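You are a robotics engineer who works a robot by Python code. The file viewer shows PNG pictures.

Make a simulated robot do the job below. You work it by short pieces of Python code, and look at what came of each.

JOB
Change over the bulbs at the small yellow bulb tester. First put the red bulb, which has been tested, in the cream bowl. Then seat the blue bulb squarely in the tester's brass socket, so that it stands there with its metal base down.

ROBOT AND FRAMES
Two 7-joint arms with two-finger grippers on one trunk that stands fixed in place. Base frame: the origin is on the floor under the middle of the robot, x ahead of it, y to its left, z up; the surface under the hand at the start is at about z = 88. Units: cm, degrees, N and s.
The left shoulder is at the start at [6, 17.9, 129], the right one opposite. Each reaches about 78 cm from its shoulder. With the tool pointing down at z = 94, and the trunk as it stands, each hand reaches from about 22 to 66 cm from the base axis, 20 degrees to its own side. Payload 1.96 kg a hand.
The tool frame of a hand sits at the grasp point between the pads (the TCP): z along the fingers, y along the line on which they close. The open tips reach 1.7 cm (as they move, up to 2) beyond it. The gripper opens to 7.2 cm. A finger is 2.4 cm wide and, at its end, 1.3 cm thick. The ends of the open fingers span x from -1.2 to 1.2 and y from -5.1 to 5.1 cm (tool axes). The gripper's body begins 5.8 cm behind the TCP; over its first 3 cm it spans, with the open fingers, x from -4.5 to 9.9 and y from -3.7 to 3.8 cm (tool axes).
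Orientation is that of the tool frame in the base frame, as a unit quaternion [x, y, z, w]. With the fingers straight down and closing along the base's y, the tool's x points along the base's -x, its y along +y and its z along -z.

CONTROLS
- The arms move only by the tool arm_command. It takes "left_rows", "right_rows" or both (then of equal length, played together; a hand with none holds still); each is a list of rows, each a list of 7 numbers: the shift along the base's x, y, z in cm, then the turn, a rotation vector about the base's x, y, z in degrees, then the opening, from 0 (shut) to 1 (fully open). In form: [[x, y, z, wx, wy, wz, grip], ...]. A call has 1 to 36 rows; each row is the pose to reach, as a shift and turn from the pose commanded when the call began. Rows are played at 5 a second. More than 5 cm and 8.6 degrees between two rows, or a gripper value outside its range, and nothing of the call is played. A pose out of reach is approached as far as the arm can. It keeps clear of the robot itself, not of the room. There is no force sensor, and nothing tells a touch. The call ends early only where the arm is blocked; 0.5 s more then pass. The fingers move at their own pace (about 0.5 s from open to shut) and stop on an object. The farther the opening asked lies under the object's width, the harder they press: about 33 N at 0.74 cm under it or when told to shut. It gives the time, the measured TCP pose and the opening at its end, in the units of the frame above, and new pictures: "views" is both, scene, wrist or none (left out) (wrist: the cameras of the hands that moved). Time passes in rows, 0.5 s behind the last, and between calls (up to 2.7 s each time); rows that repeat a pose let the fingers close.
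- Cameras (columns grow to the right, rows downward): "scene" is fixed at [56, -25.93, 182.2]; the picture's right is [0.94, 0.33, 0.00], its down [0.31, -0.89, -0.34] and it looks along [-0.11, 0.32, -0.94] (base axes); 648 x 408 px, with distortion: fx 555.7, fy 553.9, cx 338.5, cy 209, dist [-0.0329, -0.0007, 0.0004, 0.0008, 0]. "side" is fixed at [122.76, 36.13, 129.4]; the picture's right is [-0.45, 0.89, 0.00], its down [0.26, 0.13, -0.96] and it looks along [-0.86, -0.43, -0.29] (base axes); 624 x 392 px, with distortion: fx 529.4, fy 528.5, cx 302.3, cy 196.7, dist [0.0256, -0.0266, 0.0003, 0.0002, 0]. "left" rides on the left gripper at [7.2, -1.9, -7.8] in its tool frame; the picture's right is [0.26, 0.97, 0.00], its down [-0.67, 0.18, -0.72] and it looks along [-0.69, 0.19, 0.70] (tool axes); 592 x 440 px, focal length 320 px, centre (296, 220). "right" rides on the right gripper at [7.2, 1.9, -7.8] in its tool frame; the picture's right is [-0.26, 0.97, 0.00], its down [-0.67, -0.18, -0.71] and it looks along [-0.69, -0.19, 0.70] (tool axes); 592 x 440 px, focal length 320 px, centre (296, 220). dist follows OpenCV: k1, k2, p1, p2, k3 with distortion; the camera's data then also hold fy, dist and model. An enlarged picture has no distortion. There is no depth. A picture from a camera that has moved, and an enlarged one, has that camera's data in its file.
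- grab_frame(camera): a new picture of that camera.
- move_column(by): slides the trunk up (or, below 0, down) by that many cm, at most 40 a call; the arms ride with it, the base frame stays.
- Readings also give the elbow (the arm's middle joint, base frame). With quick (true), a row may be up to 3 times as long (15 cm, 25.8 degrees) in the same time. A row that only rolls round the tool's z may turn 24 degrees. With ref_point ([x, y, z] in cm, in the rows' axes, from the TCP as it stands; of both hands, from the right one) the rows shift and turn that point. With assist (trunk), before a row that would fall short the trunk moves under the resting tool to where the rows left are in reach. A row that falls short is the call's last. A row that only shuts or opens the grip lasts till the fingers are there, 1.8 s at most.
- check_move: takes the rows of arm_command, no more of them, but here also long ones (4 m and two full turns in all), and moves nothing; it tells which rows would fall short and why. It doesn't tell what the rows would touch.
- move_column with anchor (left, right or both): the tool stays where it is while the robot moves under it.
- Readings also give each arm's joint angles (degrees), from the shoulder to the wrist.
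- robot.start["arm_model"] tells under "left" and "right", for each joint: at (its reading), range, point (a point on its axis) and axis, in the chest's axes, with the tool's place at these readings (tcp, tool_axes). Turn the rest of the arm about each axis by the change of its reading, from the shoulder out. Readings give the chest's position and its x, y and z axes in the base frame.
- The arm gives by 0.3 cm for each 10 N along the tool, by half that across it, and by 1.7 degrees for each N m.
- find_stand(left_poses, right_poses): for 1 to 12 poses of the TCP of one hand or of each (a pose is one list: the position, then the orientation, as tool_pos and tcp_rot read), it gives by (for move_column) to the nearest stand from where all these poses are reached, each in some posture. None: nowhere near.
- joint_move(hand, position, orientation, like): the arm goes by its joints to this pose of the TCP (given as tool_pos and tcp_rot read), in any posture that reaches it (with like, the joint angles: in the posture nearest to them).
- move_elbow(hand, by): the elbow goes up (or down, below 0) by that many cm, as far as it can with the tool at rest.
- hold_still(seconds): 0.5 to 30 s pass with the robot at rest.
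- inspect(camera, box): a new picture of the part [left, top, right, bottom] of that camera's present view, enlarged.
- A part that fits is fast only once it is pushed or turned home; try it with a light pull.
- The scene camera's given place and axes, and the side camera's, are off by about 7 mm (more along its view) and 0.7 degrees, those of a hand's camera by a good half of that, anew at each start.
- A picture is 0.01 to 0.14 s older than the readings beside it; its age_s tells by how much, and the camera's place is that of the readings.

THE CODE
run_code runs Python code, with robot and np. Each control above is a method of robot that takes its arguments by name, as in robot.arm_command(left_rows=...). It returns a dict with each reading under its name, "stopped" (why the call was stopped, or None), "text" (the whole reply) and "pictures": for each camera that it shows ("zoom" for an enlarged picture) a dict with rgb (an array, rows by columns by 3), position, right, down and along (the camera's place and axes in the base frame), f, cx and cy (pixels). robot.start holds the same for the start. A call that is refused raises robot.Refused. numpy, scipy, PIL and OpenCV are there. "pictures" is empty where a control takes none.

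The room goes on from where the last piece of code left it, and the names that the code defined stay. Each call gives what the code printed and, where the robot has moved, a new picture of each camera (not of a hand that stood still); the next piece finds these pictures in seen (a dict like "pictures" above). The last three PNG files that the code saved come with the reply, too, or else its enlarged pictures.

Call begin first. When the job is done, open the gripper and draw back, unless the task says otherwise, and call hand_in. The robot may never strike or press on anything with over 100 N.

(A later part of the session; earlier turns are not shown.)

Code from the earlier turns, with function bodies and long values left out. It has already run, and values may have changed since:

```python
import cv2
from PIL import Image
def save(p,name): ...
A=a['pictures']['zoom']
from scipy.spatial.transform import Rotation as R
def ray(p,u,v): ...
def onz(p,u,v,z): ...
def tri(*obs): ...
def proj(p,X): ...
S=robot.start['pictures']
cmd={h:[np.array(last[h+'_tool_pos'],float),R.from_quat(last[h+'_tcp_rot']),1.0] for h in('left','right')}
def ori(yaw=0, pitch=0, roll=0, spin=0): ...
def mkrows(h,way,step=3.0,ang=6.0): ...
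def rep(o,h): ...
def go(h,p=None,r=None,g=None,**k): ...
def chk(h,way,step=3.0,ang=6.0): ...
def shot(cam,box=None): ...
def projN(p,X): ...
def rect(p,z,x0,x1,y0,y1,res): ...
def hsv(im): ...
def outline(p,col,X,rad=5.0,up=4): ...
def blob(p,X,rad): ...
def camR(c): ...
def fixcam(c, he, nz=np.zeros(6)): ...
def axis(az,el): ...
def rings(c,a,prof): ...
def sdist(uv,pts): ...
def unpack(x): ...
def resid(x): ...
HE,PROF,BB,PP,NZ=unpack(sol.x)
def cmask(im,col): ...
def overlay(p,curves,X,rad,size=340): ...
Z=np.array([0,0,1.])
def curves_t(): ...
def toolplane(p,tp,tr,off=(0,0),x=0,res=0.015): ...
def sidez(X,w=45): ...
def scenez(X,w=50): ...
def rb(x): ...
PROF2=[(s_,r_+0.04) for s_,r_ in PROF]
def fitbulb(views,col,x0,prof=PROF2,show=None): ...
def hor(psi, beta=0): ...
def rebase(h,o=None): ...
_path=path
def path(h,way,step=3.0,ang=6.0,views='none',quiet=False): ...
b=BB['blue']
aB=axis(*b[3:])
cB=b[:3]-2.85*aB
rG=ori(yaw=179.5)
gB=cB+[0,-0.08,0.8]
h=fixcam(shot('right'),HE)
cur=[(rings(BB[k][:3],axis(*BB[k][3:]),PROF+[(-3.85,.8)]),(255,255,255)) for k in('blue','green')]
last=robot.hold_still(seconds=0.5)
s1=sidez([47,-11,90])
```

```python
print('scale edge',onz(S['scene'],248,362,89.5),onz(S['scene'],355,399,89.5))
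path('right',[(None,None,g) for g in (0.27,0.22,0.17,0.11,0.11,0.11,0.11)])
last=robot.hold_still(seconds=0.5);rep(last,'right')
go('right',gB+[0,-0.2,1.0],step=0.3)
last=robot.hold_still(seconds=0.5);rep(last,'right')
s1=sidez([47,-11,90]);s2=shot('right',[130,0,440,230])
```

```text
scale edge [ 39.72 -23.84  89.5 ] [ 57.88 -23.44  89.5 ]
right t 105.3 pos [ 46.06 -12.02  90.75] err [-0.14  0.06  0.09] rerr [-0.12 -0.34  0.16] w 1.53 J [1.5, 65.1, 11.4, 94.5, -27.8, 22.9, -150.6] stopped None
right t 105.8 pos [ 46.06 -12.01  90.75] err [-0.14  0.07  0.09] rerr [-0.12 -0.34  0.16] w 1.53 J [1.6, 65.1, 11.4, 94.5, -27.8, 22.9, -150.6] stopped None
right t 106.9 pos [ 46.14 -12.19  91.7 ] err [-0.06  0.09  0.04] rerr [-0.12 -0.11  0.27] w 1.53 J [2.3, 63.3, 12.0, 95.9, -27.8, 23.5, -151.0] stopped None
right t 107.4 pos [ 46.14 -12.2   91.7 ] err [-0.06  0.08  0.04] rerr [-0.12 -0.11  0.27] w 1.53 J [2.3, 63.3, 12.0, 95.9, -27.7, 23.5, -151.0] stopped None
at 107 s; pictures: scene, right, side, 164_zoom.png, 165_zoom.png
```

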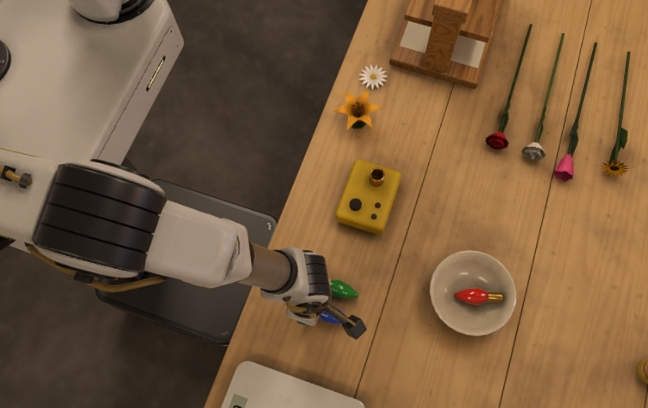

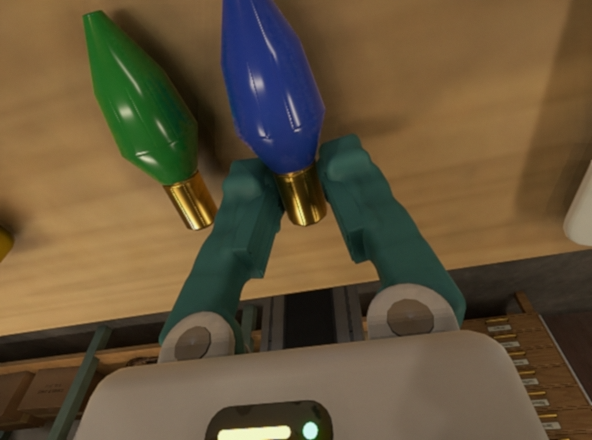

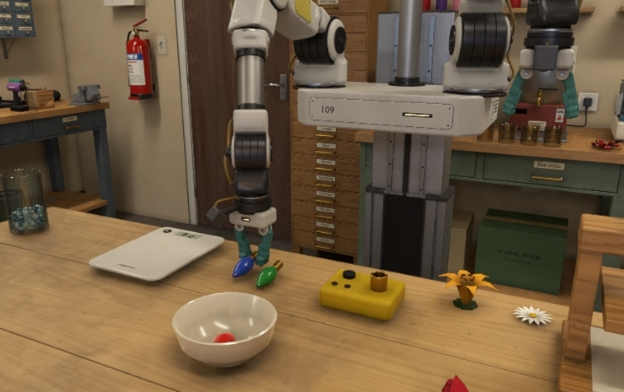

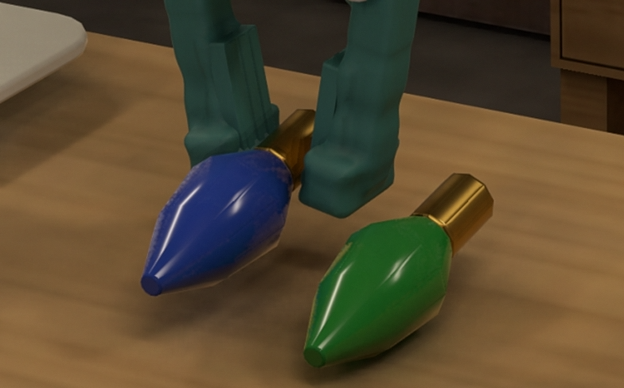

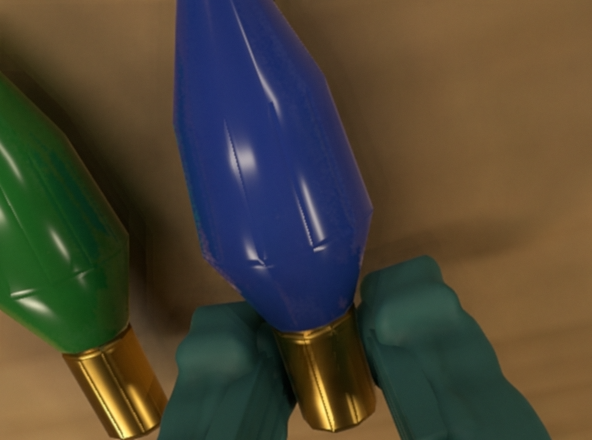

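```python
pL=np.array([44.7,-16.0,gB[2]+0.03])
go('right',pL+[0,0,1.0],step=0.8)
go('right',pL,step=0.25)
last=robot.hold_still(seconds=0.5);rep(last,'right')
path('right',[(None,None,g) for g in (0.17,0.22,0.27,0.32,0.38,0.44,0.44)])
last=robot.hold_still(seconds=0.5)
go('right',pL+[0,0,4],step=0.8)
go('right',[49,-16,97],None,0.6,step=1.5)
last=robot.hold_still(seconds=1.0);rep(last,'right')
v1=fixcam(shot('right'),HE);v2=sidez([47.5,-16,89.5],w=40)
x0=np.r_[BB['blue'][:3]+[-1.5,-3.95,0],0,-10]
xb=fitbulb([v1,v2],'blue',x0)
xb1=fitbulb([v1],'blue',x0)
cur=[(rings(xb[:3],axis(*xb[3:]),PROF2+[(-3.85,.8)]),(255,255,255))]
Image.fromarray(np.hstack([overlay(v,cur,xb[:3],5,600) for v in (v1,v2)])).save('ov.png')
```

```text
right t 109.0 pos [ 44.71 -16.    91.87] err [0.01 0.   0.18] rerr [-0.12 -0.11  0.27] w 1.53 J [7.5, 61.5, 11.3, 100.7, -29.5, 20.5, -153.8] stopped None
right t 110.1 pos [ 44.71 -16.02  90.8 ] err [ 0.01 -0.02  0.11] rerr [-0.   -0.23  0.27] w 1.53 J [7.1, 63.3, 10.9, 99.5, -29.9, 19.8, -153.6] stopped None
right t 110.6 pos [ 44.69 -16.03  90.81] err [-0.01 -0.03  0.12] rerr [-0.   -0.11  0.16] w 1.53 J [7.1, 63.3, 10.9, 99.5, -29.9, 19.8, -153.6] stopped None
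right t 112.8 pos [ 44.67 -16.    90.75] err [-0.03  0.    0.06] rerr [-0.11  0.    0.16] w 3.16 J [7.0, 63.4, 10.8, 99.4, -29.9, 20.1, -153.5] stopped None
right t 114.7 pos [ 44.71 -16.04  94.75] err [ 0.01 -0.04  0.06] rerr [-0.11  0.    0.16] w 3.16 J [9.1, 56.1, 13.2, 104.0, -29.3, 23.2, -154.1] stopped None
right t 115.9 pos [ 49.05 -16.01  97.26] err [ 0.05 -0.01  0.26] rerr [-0.   -0.11  0.16] w 4.3 J [11.3, 57.1, 17.1, 94.7, -27.7, 32.1, -157.6] stopped None
right t 116.9 pos [ 49.03 -16.01  97.26] err [ 0.03 -0.01  0.26] rerr [-0.12 -0.11  0.16] w 4.3 J [11.3, 57.1, 17.0, 94.8, -27.8, 32.0, -157.6] stopped None
fit [ 47.44 -15.97  89.32   0.08  -9.  ] med 1.21 [54, 53]
fit [ 47.58 -16.01  89.48  -0.19  -6.81] med 0.42 [54]
at 117 s; pictures: scene, right, side, ov.png
```

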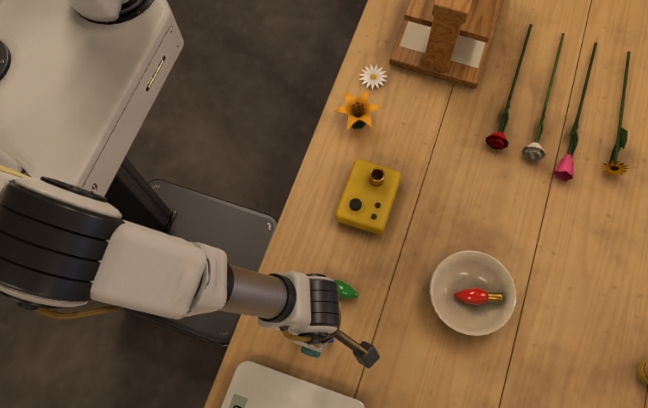

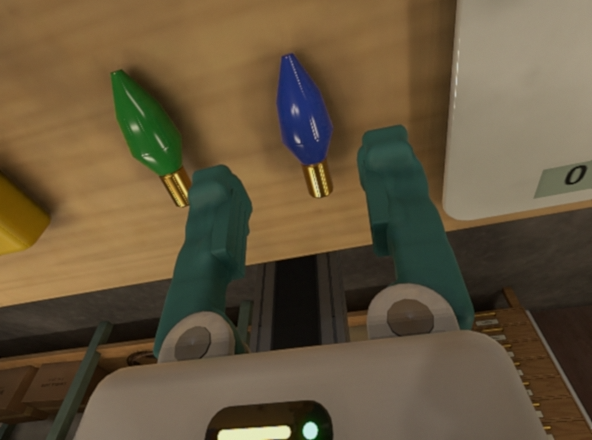

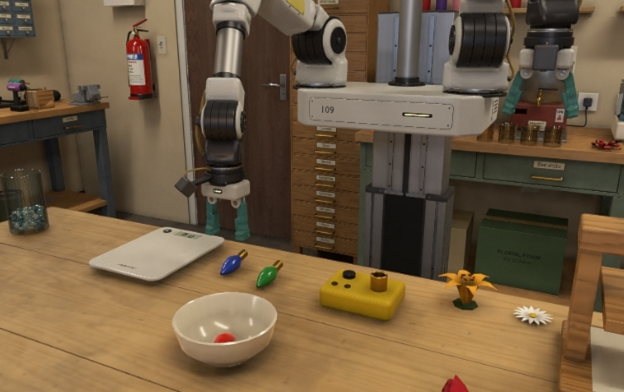

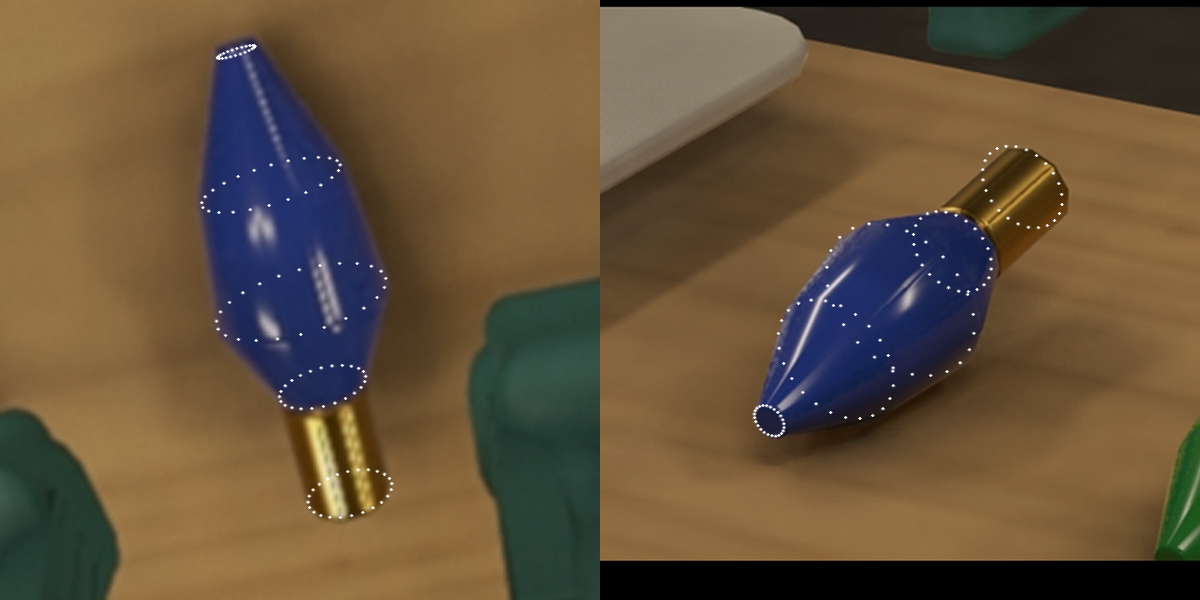

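```python
cmd['right'][0]=cmd['right'][0]+[0,0,0.1]
ring=np.array([47.5,-15.98,89.37])
rG2=ori(yaw=180,pitch=10)
g2=ring-rG2.apply([-0.2,0,1.2]);print(g2)
chk('right',[(g2+[0,0,4],rG2,0.58),(g2,None,None)])
go('right',g2+[0,0,4],rG2,0.58,step=1.5,ang=4)
go('right',g2+[0,0,0.8],step=0.6)
last=robot.hold_still(seconds=0.5);rep(last,'right')
s1=sidez([47.5,-16,90]);s2=shot('right',[150,60,460,290])
```

```text
[ 47.91 -15.98  90.52]
every row is in reach
right t 118.5 pos [ 47.87 -15.97  94.45] err [-0.04  0.01 -0.07] rerr [0.03 0.1  0.34] w 4.19 J [11.8, 65.4, 18.9, 85.2, -25.7, 44.0, -161.8] stopped None
right t 120.1 pos [ 48.01 -16.02  91.31] err [ 0.1  -0.04 -0.01] rerr [-0.08  0.1   0.35] w 4.19 J [10.0, 71.2, 16.7, 80.7, -25.0, 42.1, -162.8] stopped None
right t 120.6 pos [ 48.01 -16.02  91.33] err [ 0.1  -0.04  0.01] rerr [0.03 0.1  0.34] w 4.19 J [10.0, 71.2, 16.7, 80.7, -25.0, 42.0, -162.8] stopped None
at 121 s; pictures: scene, right, side, 182_zoom.png, 183_zoom.png
```

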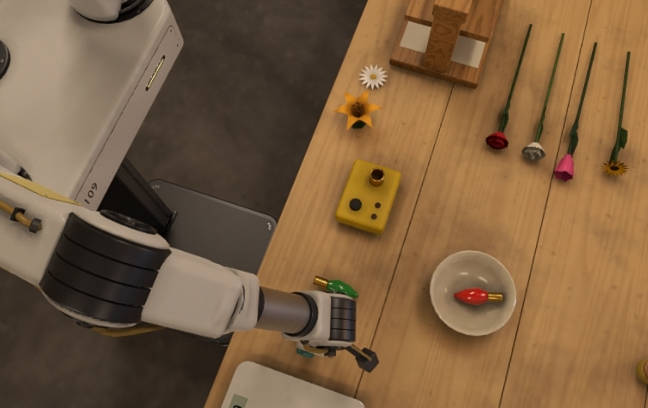

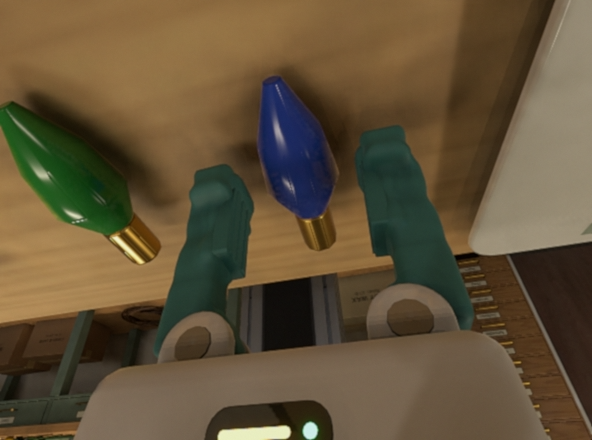

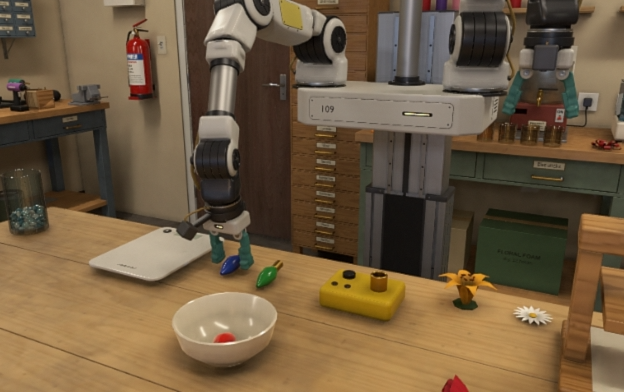

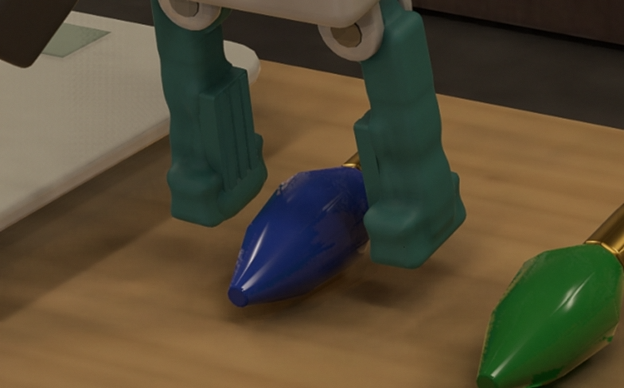

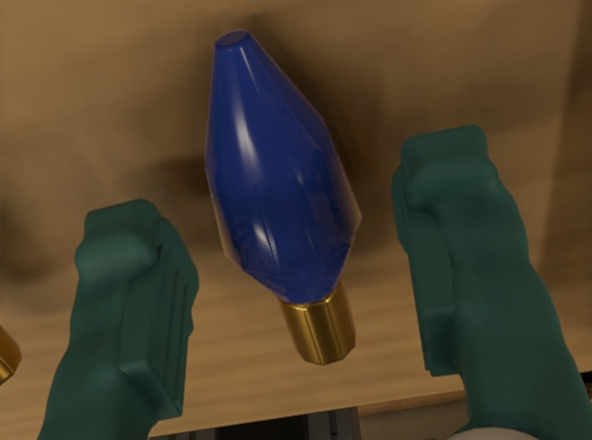

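```python
go('right',g2+[-0.05,0,0],step=0.3)
last=robot.hold_still(seconds=0.5);rep(last,'right')
path('right',[(None,None,g) for g in (0.52,0.46,0.41,0.36,0.30,0.30,0.30,0.30)])
last=robot.hold_still(seconds=0.5);rep(last,'right')
s1=sidez([47.5,-16,90])
go('right',g2+[0,0,1.5],step=0.4,quiet=True)
go('right',g2+[-1,0,7],ori(yaw=180,pitch=4),step=1.2)
last=robot.hold_still(seconds=0.5);rep(last,'right')
s2=shot('right',[150,60,460,290]);s3=sidez([46.5,-16,96.5])
```

```text
right t 121.7 pos [ 47.85 -15.87  90.49] err [-0.01  0.11 -0.03] rerr [0.03 0.1  0.34] w 4.19 J [9.8, 72.5, 16.5, 80.0, -25.2, 41.4, -162.7] stopped None
right t 122.2 pos [ 47.87 -15.88  90.5 ] err [ 0.01  0.1  -0.02] rerr [0.03 0.1  0.34] w 4.19 J [9.8, 72.5, 16.5, 80.0, -25.2, 41.4, -162.7] stopped None
right t 124.5 pos [ 47.94 -15.97  90.47] err [ 0.08  0.01 -0.05] rerr [ 0.03 -0.02  0.34] w 2.97 J [10.0, 72.4, 16.5, 80.1, -25.3, 41.2, -162.8] stopped None
right t 125.0 pos [ 47.94 -15.97  90.47] err [ 0.08  0.01 -0.05] rerr [ 0.03 -0.02  0.34] w 2.97 J [10.0, 72.4, 16.5, 80.1, -25.3, 41.2, -162.8] stopped None
right t 127.7 pos [ 46.99 -15.97  97.39] err [ 0.08  0.01 -0.13] rerr [0.12 0.13 0.23] w 2.97 J [12.1, 56.3, 17.7, 96.6, -25.8, 35.4, -159.6] stopped None
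right t 128.2 pos [ 46.99 -15.97  97.43] err [ 0.08  0.01 -0.09] rerr [0.12 0.13 0.23] w 2.97 J [12.1, 56.3, 17.7, 96.7, -25.8, 35.3, -159.6] stopped None
at 128 s; pictures: scene, right, side, 189_zoom.png, 193_zoom.png, 194_zoom.png
```

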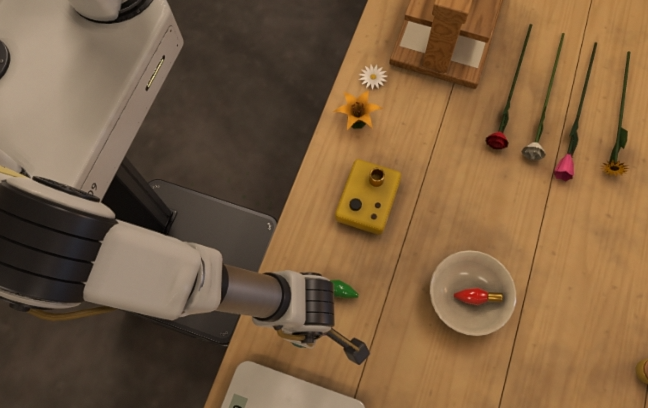

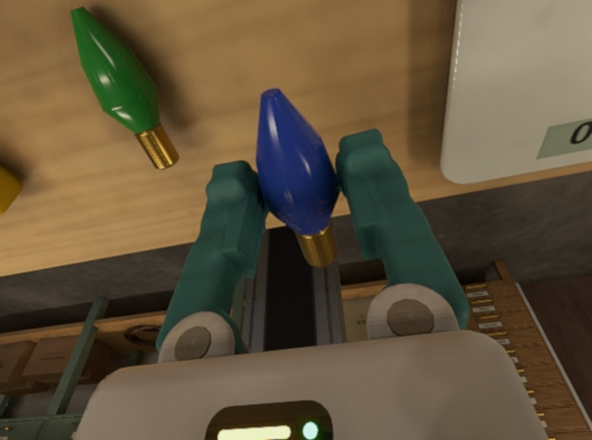

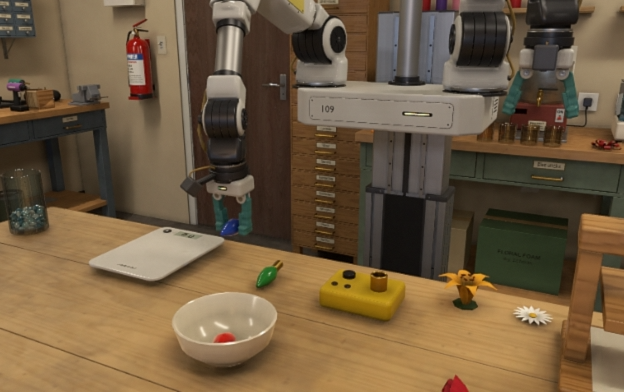

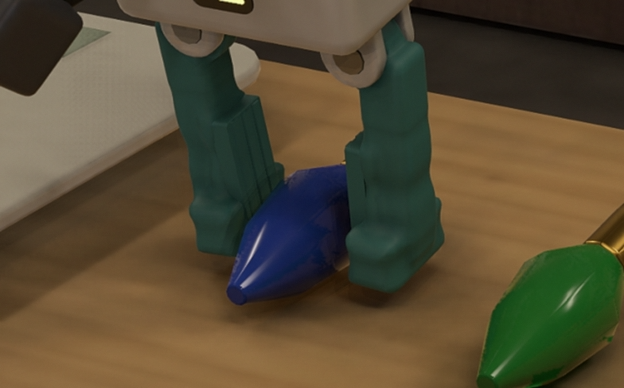

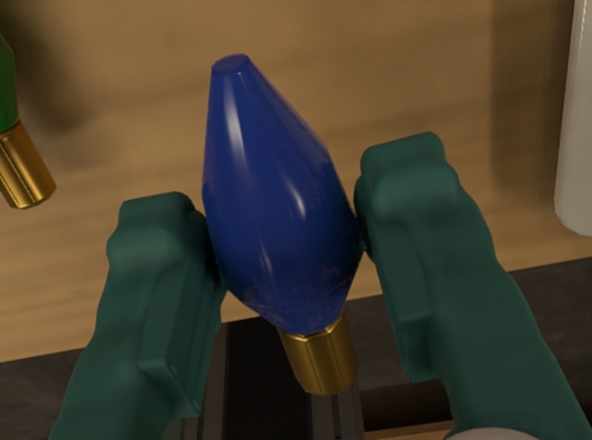

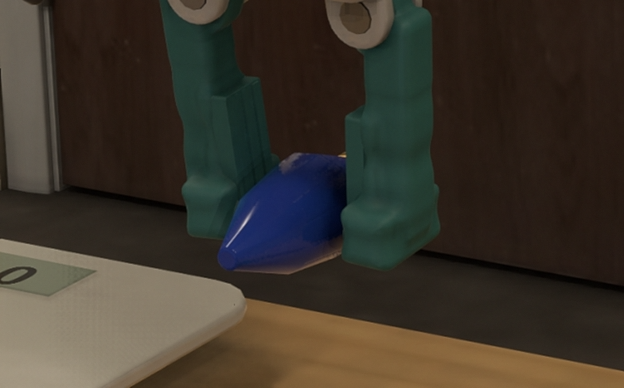

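```python
PSI=22
way=[([46,-13,104],ori(yaw=180,pitch=-5),None),([47,-3,106],hor(PSI,45),None),([48,6,105],hor(PSI,10),None)]
chk('right',way+[([48.3,12.2,103],hor(PSI),None),([48.3,12.2,95.3],hor(PSI),None)],step=6,ang=10)
path('right',way[:2],step=2,ang=4)
path('right',way[2:],step=2,ang=4)
print(last['text'])
```

```text
every row is in reach
right t 131.9 pos [ 47.    -2.85 106.11] err [0.   0.15 0.11] rerr [-0.02  0.03  0.35] w 2.97 J [-42.8, 39.7, -23.7, 128.6, -17.0, -32.8, -153.6] stopped None
right t 134.2 pos [ 47.99   6.28 105.01] err [-0.01  0.28  0.01] rerr [-0.03 -0.01  0.1 ] w 2.97 J [-64.8, 67.0, -27.4, 117.4, 24.6, -69.9, -156.2] stopped None
time: 134.2
left_tool_pos: [30.92, 31.9, 119.16]
left_tcp_rot: [-0.001, 1.0, -0.001, -0.001]
left_width: 7.21
left_joint angles: [20.0, -1.8, -9.3, 133.0, -0.4, 48.8, -29.0]
left_elbow: [8.06, 19.5, 155.9]
right_tool_pos: [47.99, 6.28, 105.01]
right_tcp_rot: [0.752, 0.147, 0.631, -0.123]
right_width: 2.97
right_joint angles: [-64.8, 67.0, -27.4, 117.4, 24.6, -69.9, -156.2]
right_elbow: [18.39, 4.99, 136.83]
right joints allow a turn about the tool's z of: [360.0, -20.0]
trunk travel left (down, up): [-83.5, 15.5]
chest position: [0.08, 0.12, 129.01]
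chest axes: [[1.0, 0.0, -0.0011], [0.0, 1.0, -0.0013], [0.0011, 0.0013, 1.0]]
at 134 s; pictures: scene, right, side
```

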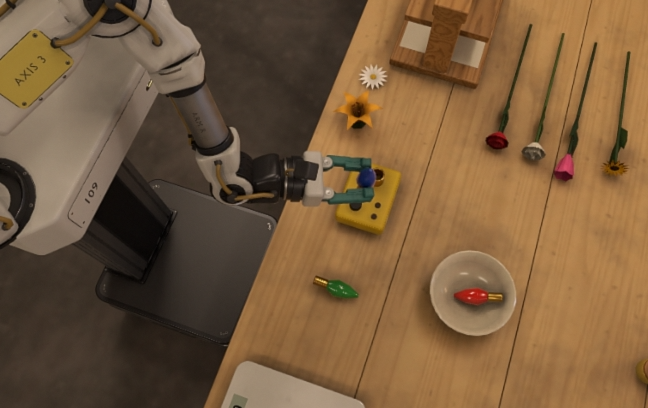

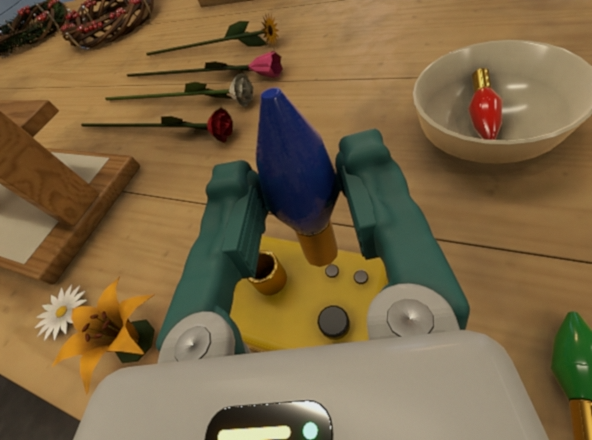

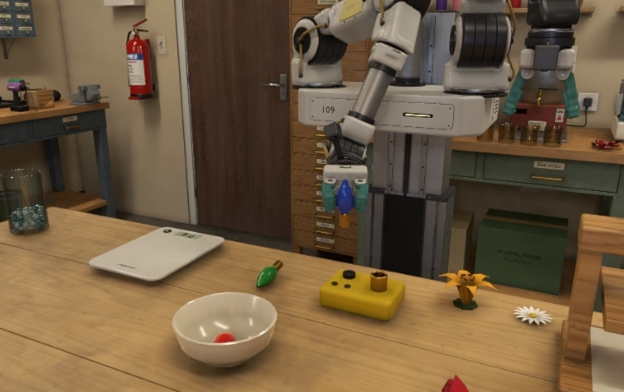

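```python
rS=hor(PSI,0)
inh=np.array([-0.2,0,1.15])            # widest ring in the tool frame
def tcp_for(baseend,r,inh=inh,ax=np.array([1.,0,0])):
    return np.array(baseend)-r.apply(inh-3.85*ax)
SOCK=np.array([49.5,12.72,93.75])
cmd['right'][0]=cmd['right'][0]+[0,0.1,0]
pS=tcp_for(SOCK+[0,0,2.5],rS);print(pS)
rL=ori(yaw=-57,pitch=20)
chk('left',[([31,30,101],rL,1)])
go('left',[31,30,101],rL,1)
go('right',pS+[0,0,3],rS,step=1.5,ang=3)
go('right',pS,rS,step=0.8)
last=robot.hold_still(seconds=0.5);rep(last,'right')
def wristz(cam,X,w):
    p=shot(cam);uv=projN(p,X);k=w*p['f']/((np.array(X)-p['position'])@p['along'])
    return shot(cam,[uv[0]-k,uv[1]-k*.74,uv[0]+k,uv[1]+k*.74])
s1=sidez([49.5,12.7,97.5],w=62);s2=wristz('left',[49.5,12.7,97.5],10);s3=shot('right',[180,80,460,340])
```

```text
[ 48.43  12.29 100.3 ]
every row is in reach
left t 136.9 pos [ 31.21  30.3  101.11] err [0.21 0.3  0.11] rerr [-0.09 -0.03 -0.4 ] w 7.21 J [53.0, 36.2, 13.4, 133.7, 41.4, 18.3, -139.5] stopped None
right t 138.6 pos [ 48.52  12.44 103.23] err [ 0.09  0.15 -0.07] rerr [-0.41  0.   -0.08] w 2.97 J [-71.8, 79.2, -28.2, 101.3, 40.7, -70.5, -160.2] stopped None
right t 139.7 pos [ 48.46  12.35 100.34] err [0.03 0.06 0.04] rerr [-0.32 -0.06  0.17] w 2.97 J [-70.3, 84.8, -26.8, 95.8, 42.5, -71.3, -161.0] stopped None
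right t 140.2 pos [ 48.43  12.36 100.37] err [-0.    0.07  0.07] rerr [-0.51  0.07  0.02] w 2.97 J [-70.4, 84.7, -26.8, 95.9, 42.4, -71.2, -161.0] stopped None
at 140 s; pictures: scene, right, left, side, 205_zoom.png, 207_zoom.png, 208_zoom.png
```

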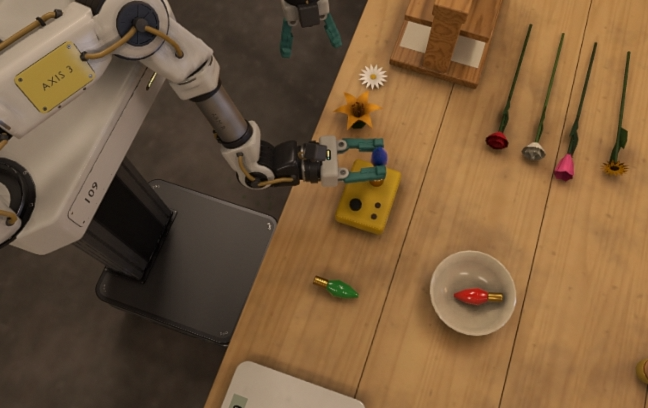

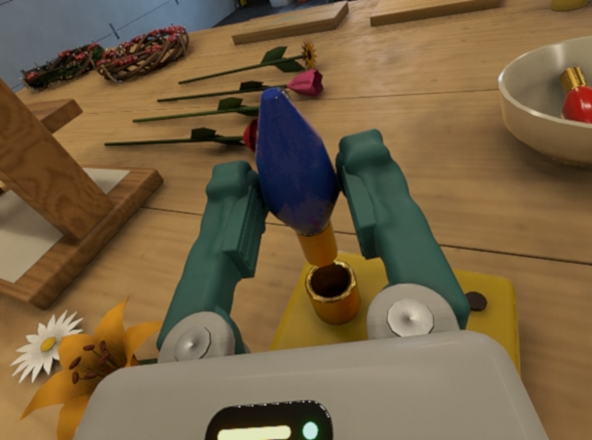

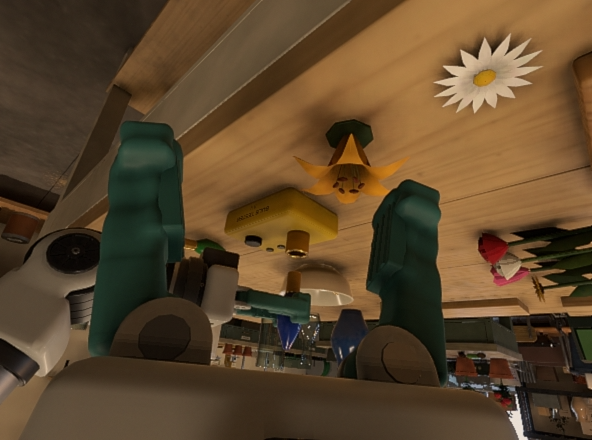

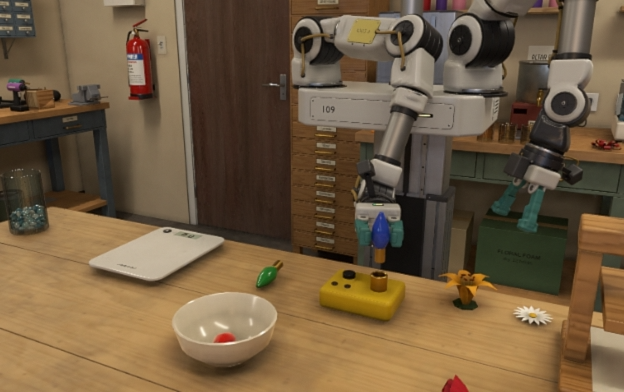

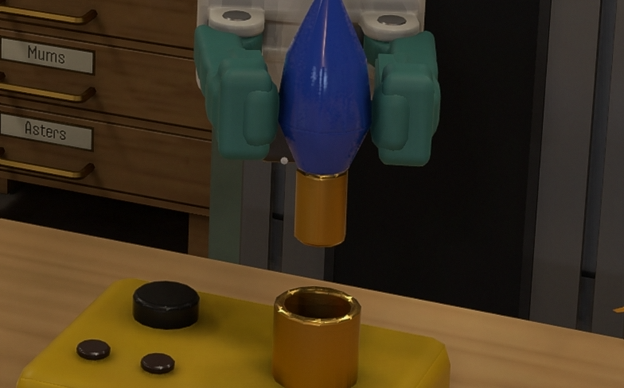

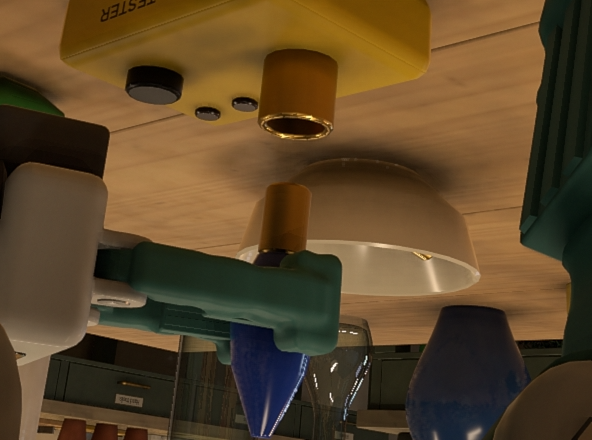

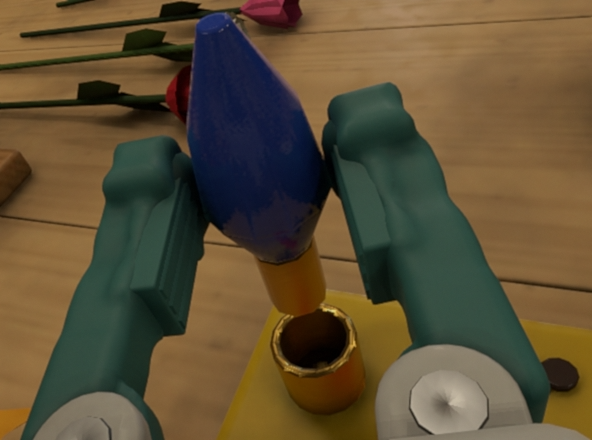

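```python
def upright(p,X0,w=3.2,z0=90.5,z1=105,res=0.016,marks=True):
    d=np.array(X0)-p['position'];d[2]=0;d/=np.linalg.norm(d);e=np.array([d[1],-d[0],0])
    us=np.arange(-w,w,res);zs=np.arange(z1,z0,-res);Zz,U=np.meshgrid(zs,us,indexing='ij')
    P=np.array([X0[0],X0[1],0])+U[...,None]*e+Zz[...,None]*Z
    uv=(projN(p,P)-0.5).astype(np.float32)
    im=cv2.remap(p['rgb'],uv[...,0],uv[...,1],cv2.INTER_CUBIC)
    im=np.clip(im*1.35,0,255).astype(np.uint8)
    if marks:
        for k in range(-3,4):
            j=int(round((k+w)/res));im[::6,j]=255
        for z in range(int(z0)+1,int(z1)):
            i=int(round((z1-z)/res));im[i,::6]=255;cv2.putText(im,str(z),(2,i-2),0,0.4,(255,255,0))
    print('right dir',e);return im
def two():
    a=sidez([49.5,12.7,98],w=78);b=wristz('left',[49.5,12.7,98],11)
    Image.fromarray(np.hstack([upright(a,SOCK),upright(b,SOCK)])).save('up.png');return a,b
ua,ub=two()
```

```text
right dir [-0.3   0.95  0.  ]
right dir [-0.69 -0.72  0.  ]
at 140 s; pictures: up.png
```

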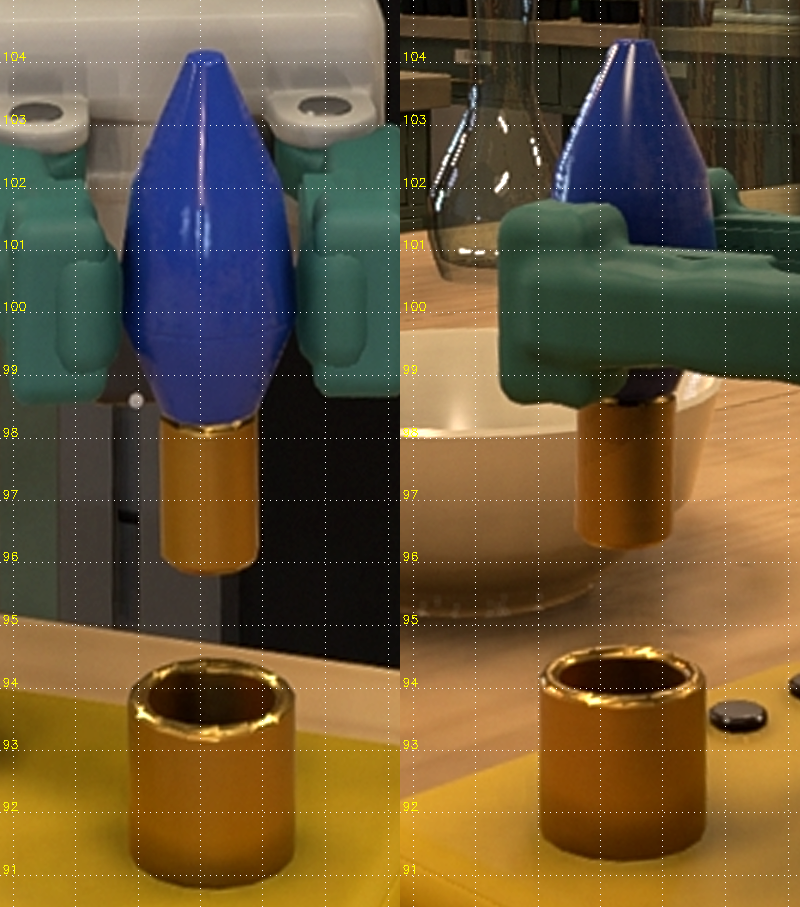

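```python
rS=R.from_rotvec(np.radians([-0.7,0.6,0]))*rS
tgt=SOCK+np.array([0.0,0.03,0])
go('right',tcp_for(tgt+[0,0,0.7],rS),rS,step=0.4)
last=robot.hold_still(seconds=0.8);rep(last,'right')
ua,ub=two()
```

```text
right t 142.1 pos [48.46 12.35 98.48] err [-0.02 -0.02 -0.04] rerr [ 0.21 -0.2   0.1 ] w 2.97 J [-69.5, 87.9, -26.0, 92.4, 43.1, -71.0, -161.6] stopped None
right t 142.9 pos [48.49 12.33 98.47] err [ 0.01 -0.04 -0.05] rerr [ 0.21 -0.2   0.1 ] w 2.97 J [-69.4, 87.9, -26.0, 92.4, 43.1, -71.0, -161.6] stopped None
right dir [-0.3   0.95  0.  ]
right dir [-0.69 -0.72  0.  ]
at 143 s; pictures: scene, right, side, up.png
```

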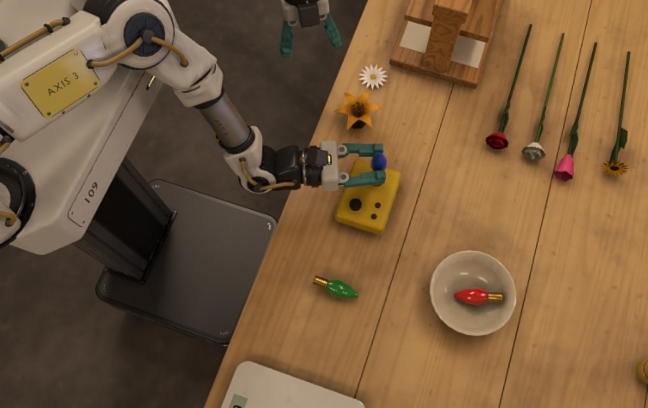

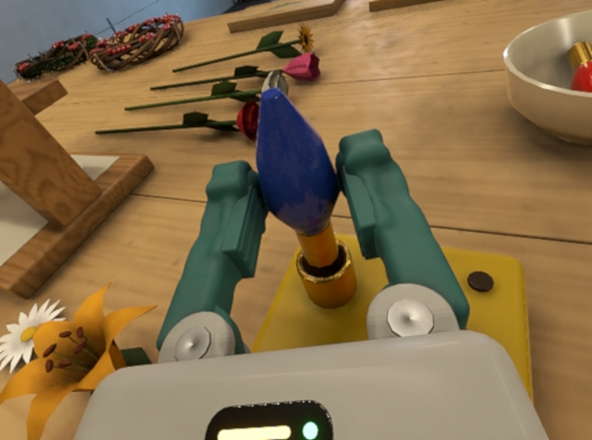

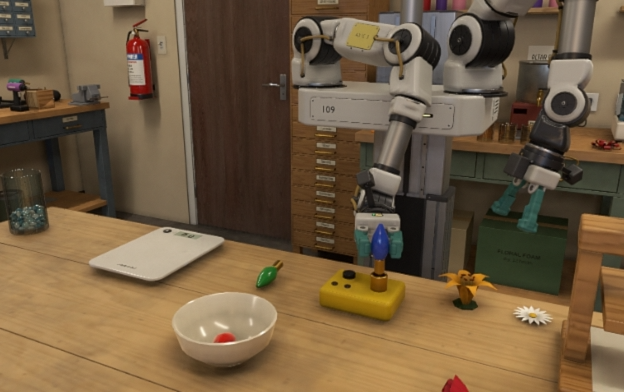

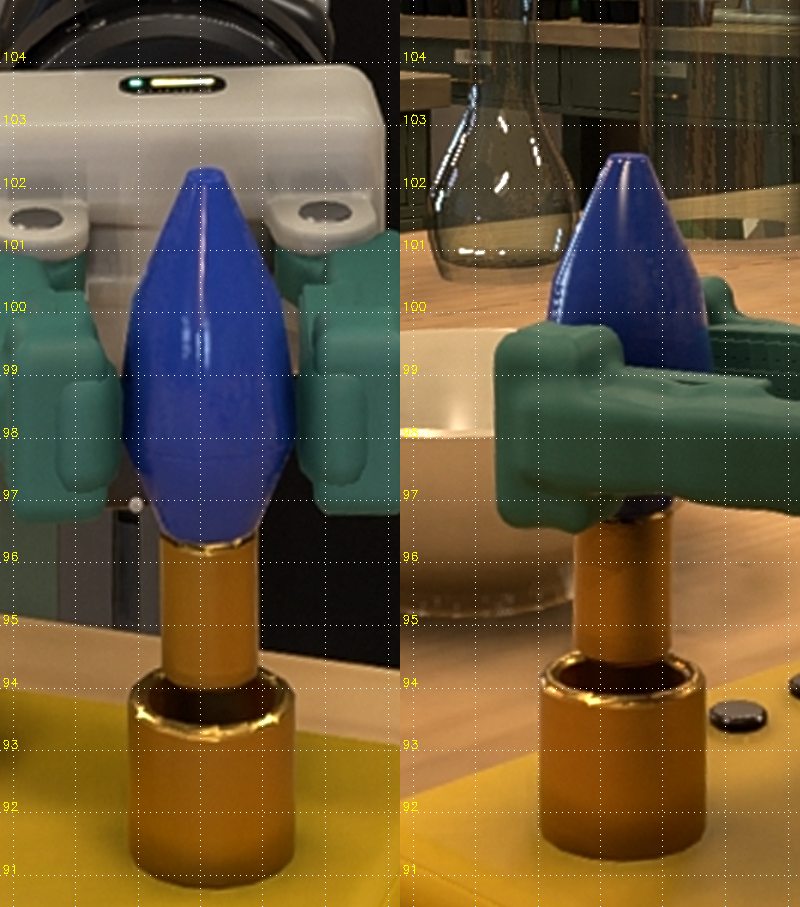

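```python
ref=shot('right',[180,80,460,340])
def tiprow(p):
    m=cmask(p['rgb'],'blue').astype(np.uint8);m=cv2.morphologyEx(m,cv2.MORPH_OPEN,np.ones((3,3),np.uint8))
    n,lab,st,ce=cv2.connectedComponentsWithStats(m);k=1+np.argmax(st[1:,4]);ys,xs=np.nonzero(lab==k)
    top=ys<ys.min()+12
    return np.array([xs[top].mean(),ys[top].mean(),ce[k][0],ce[k][1]])
print(tiprow(ref))
tgt=tgt+[0,0.02,0]
go('right',tcp_for(tgt+[0,0,-0.2],rS),rS,step=0.15)
print(tiprow(shot('right',[180,80,460,340])))
go('right',tcp_for(tgt+[0,0,-1.5],rS),rS,step=0.2)
last=robot.hold_still(seconds=0.5);rep(last,'right')
print(tiprow(shot('right',[180,80,460,340])))
ua,ub=two()
```

```text
[216.26  18.64 246.73 135.96]
right t 144.8 pos [48.54 12.28 97.71] err [ 0.06 -0.11  0.09] rerr [ 0.18 -0.04  0.09] w 2.97 J [-69.0, 89.5, -25.7, 90.8, 43.5, -71.2, -161.8] stopped None
[216.32  18.48 247.19 137.36]
right t 146.6 pos [48.62 12.32 96.22] err [ 0.14 -0.07 -0.1 ] rerr [ 0.21 -0.2   0.1 ] w 2.97 J [-67.4, 91.5, -24.4, 87.8, 43.3, -71.8, -163.2] stopped None
right t 147.1 pos [48.62 12.31 96.24] err [ 0.14 -0.08 -0.08] rerr [ 0.29 -0.18  0.02] w 2.97 J [-67.4, 91.5, -24.4, 87.8, 43.3, -71.8, -163.1] stopped None
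[216.13  18.42 247.15 137.4 ]
right dir [-0.3   0.95  0.  ]
right dir [-0.69 -0.72  0.  ]
at 147 s; pictures: scene, right, side, up.png
```

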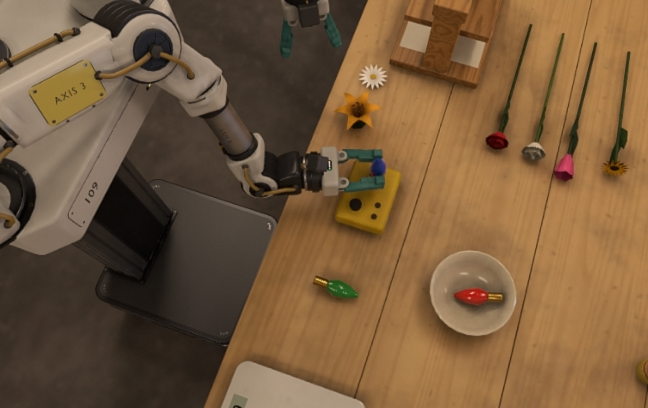

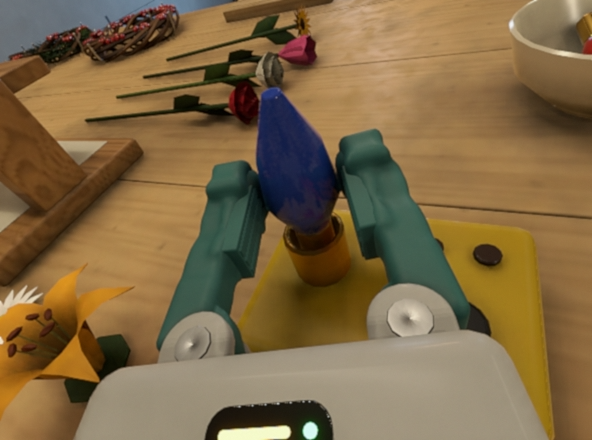

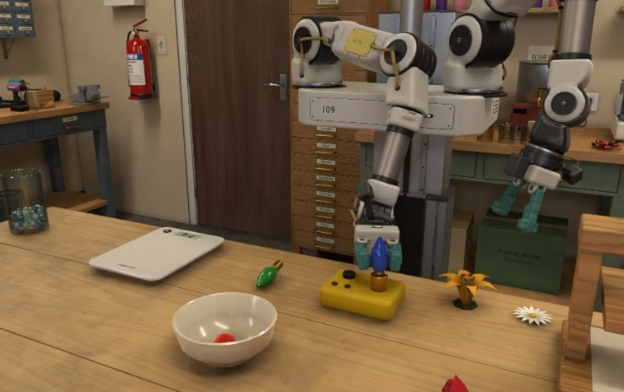

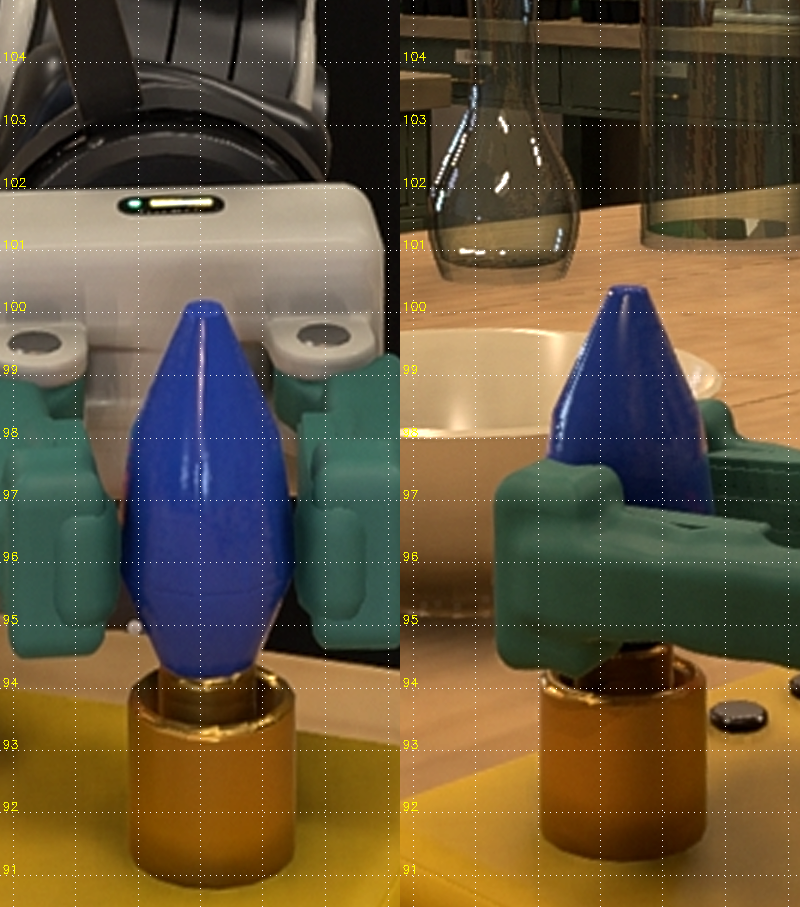

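```python
def tipz():
    p=sidez([49.5,12.7,98],w=52);t=tiprow(p)
    o,d=ray(p,t[0]+.5,t[1]+.5);n=SOCK-o;n[2]=0;n/=np.linalg.norm(n)
    X=o+d*((SOCK-o)@n)/(d@n);return X[2],(X-SOCK)@np.array([n[1],-n[0],0])
tgt=tgt+[-0.03,0.04,0]
z0,_=tipz();print(z0)
depth=1.5;log=[]
for k in range(6):
    depth+=0.2
    go('right',tcp_for(tgt-[0,0,depth],rS),rS,step=0.1,quiet=True)
    last=robot.hold_still(seconds=0.5)
    z,lat=tipz();lag=(depth-1.5)-(z0-z)
    print(round(depth,2),'tip',round(z,3),round(lat,2),'lag',round(lag,2),last['right_tool_pos'],last['right_width'],tiprow(shot('right',[180,80,460,340]))[:2])
    if lag>0.2: break
ua,ub=two()
```

```text
100.04107636062946
1.7 tip 99.82 0.07 lag -0.02 [48.52, 12.35, 96.1] 2.97 [216.04  18.43]
1.9 tip 99.824 0.1 lag 0.18 [48.6, 12.46, 95.96] 2.97 [216.38  17.66]
2.1 tip 99.798 0.1 lag 0.36 [48.61, 12.46, 95.93] 2.97 [216.21  17.39]
right dir [-0.3   0.95  0.  ]
right dir [-0.69 -0.72  0.  ]
at 151 s; pictures: scene, right, side, up.png
```

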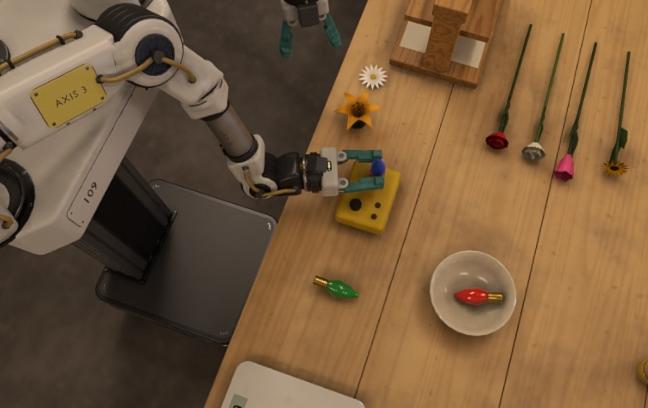

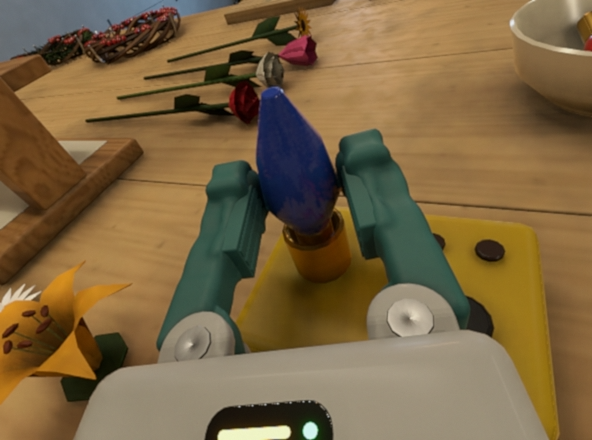

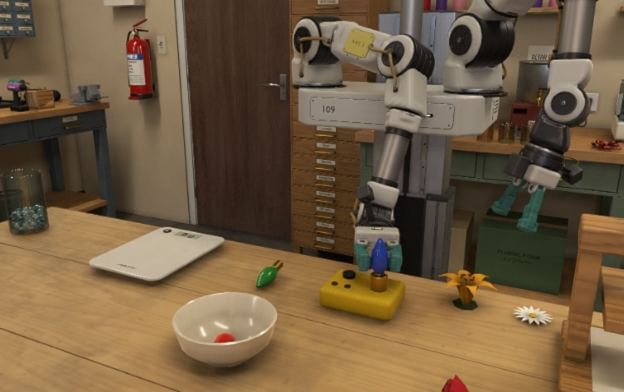

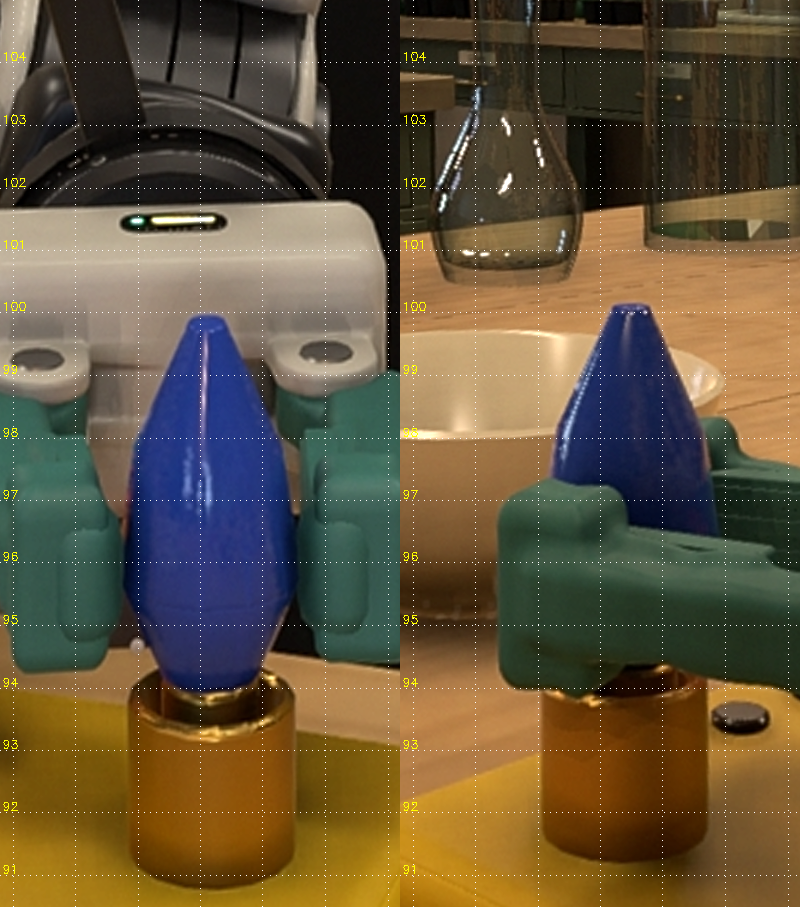

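```python
depth=1.85
go('right',tcp_for(tgt-[0,0,depth],rS),rS,step=0.1)
print(tipz())
c0=onz(A,354.5,103.5,93.8)
ims=[]
for zf in (None,91.3,91.85):
    cur=[] if zf is None else [(rings(c0,Z,[(0,1.3),(0,1.02)]),(0,255,0)),(rings(np.r_[c0[:2],zf],Z,[(0,1.02)]),(0,255,255))]
    Aa=dict(A);Aa['rgb']=np.clip(A['rgb']*1.8,0,255).astype(np.uint8)
    ims.append(overlay(Aa,cur,c0-[0,0,1],2.2,450))
Image.fromarray(np.hstack(ims)).save('floor.png')
```

```text
right t 151.8 pos [48.63 12.46 95.94] err [ 0.18  0.03 -0.03] rerr [ 0.34 -0.42  0.  ] w 2.97 J [-66.3, 91.8, -23.3, 87.0, 42.7, -72.8, -164.0] stopped None
(np.float64(99.79276887767875), np.float64(0.08876311519982256))
at 152 s; pictures: scene, right, side, floor.png
```

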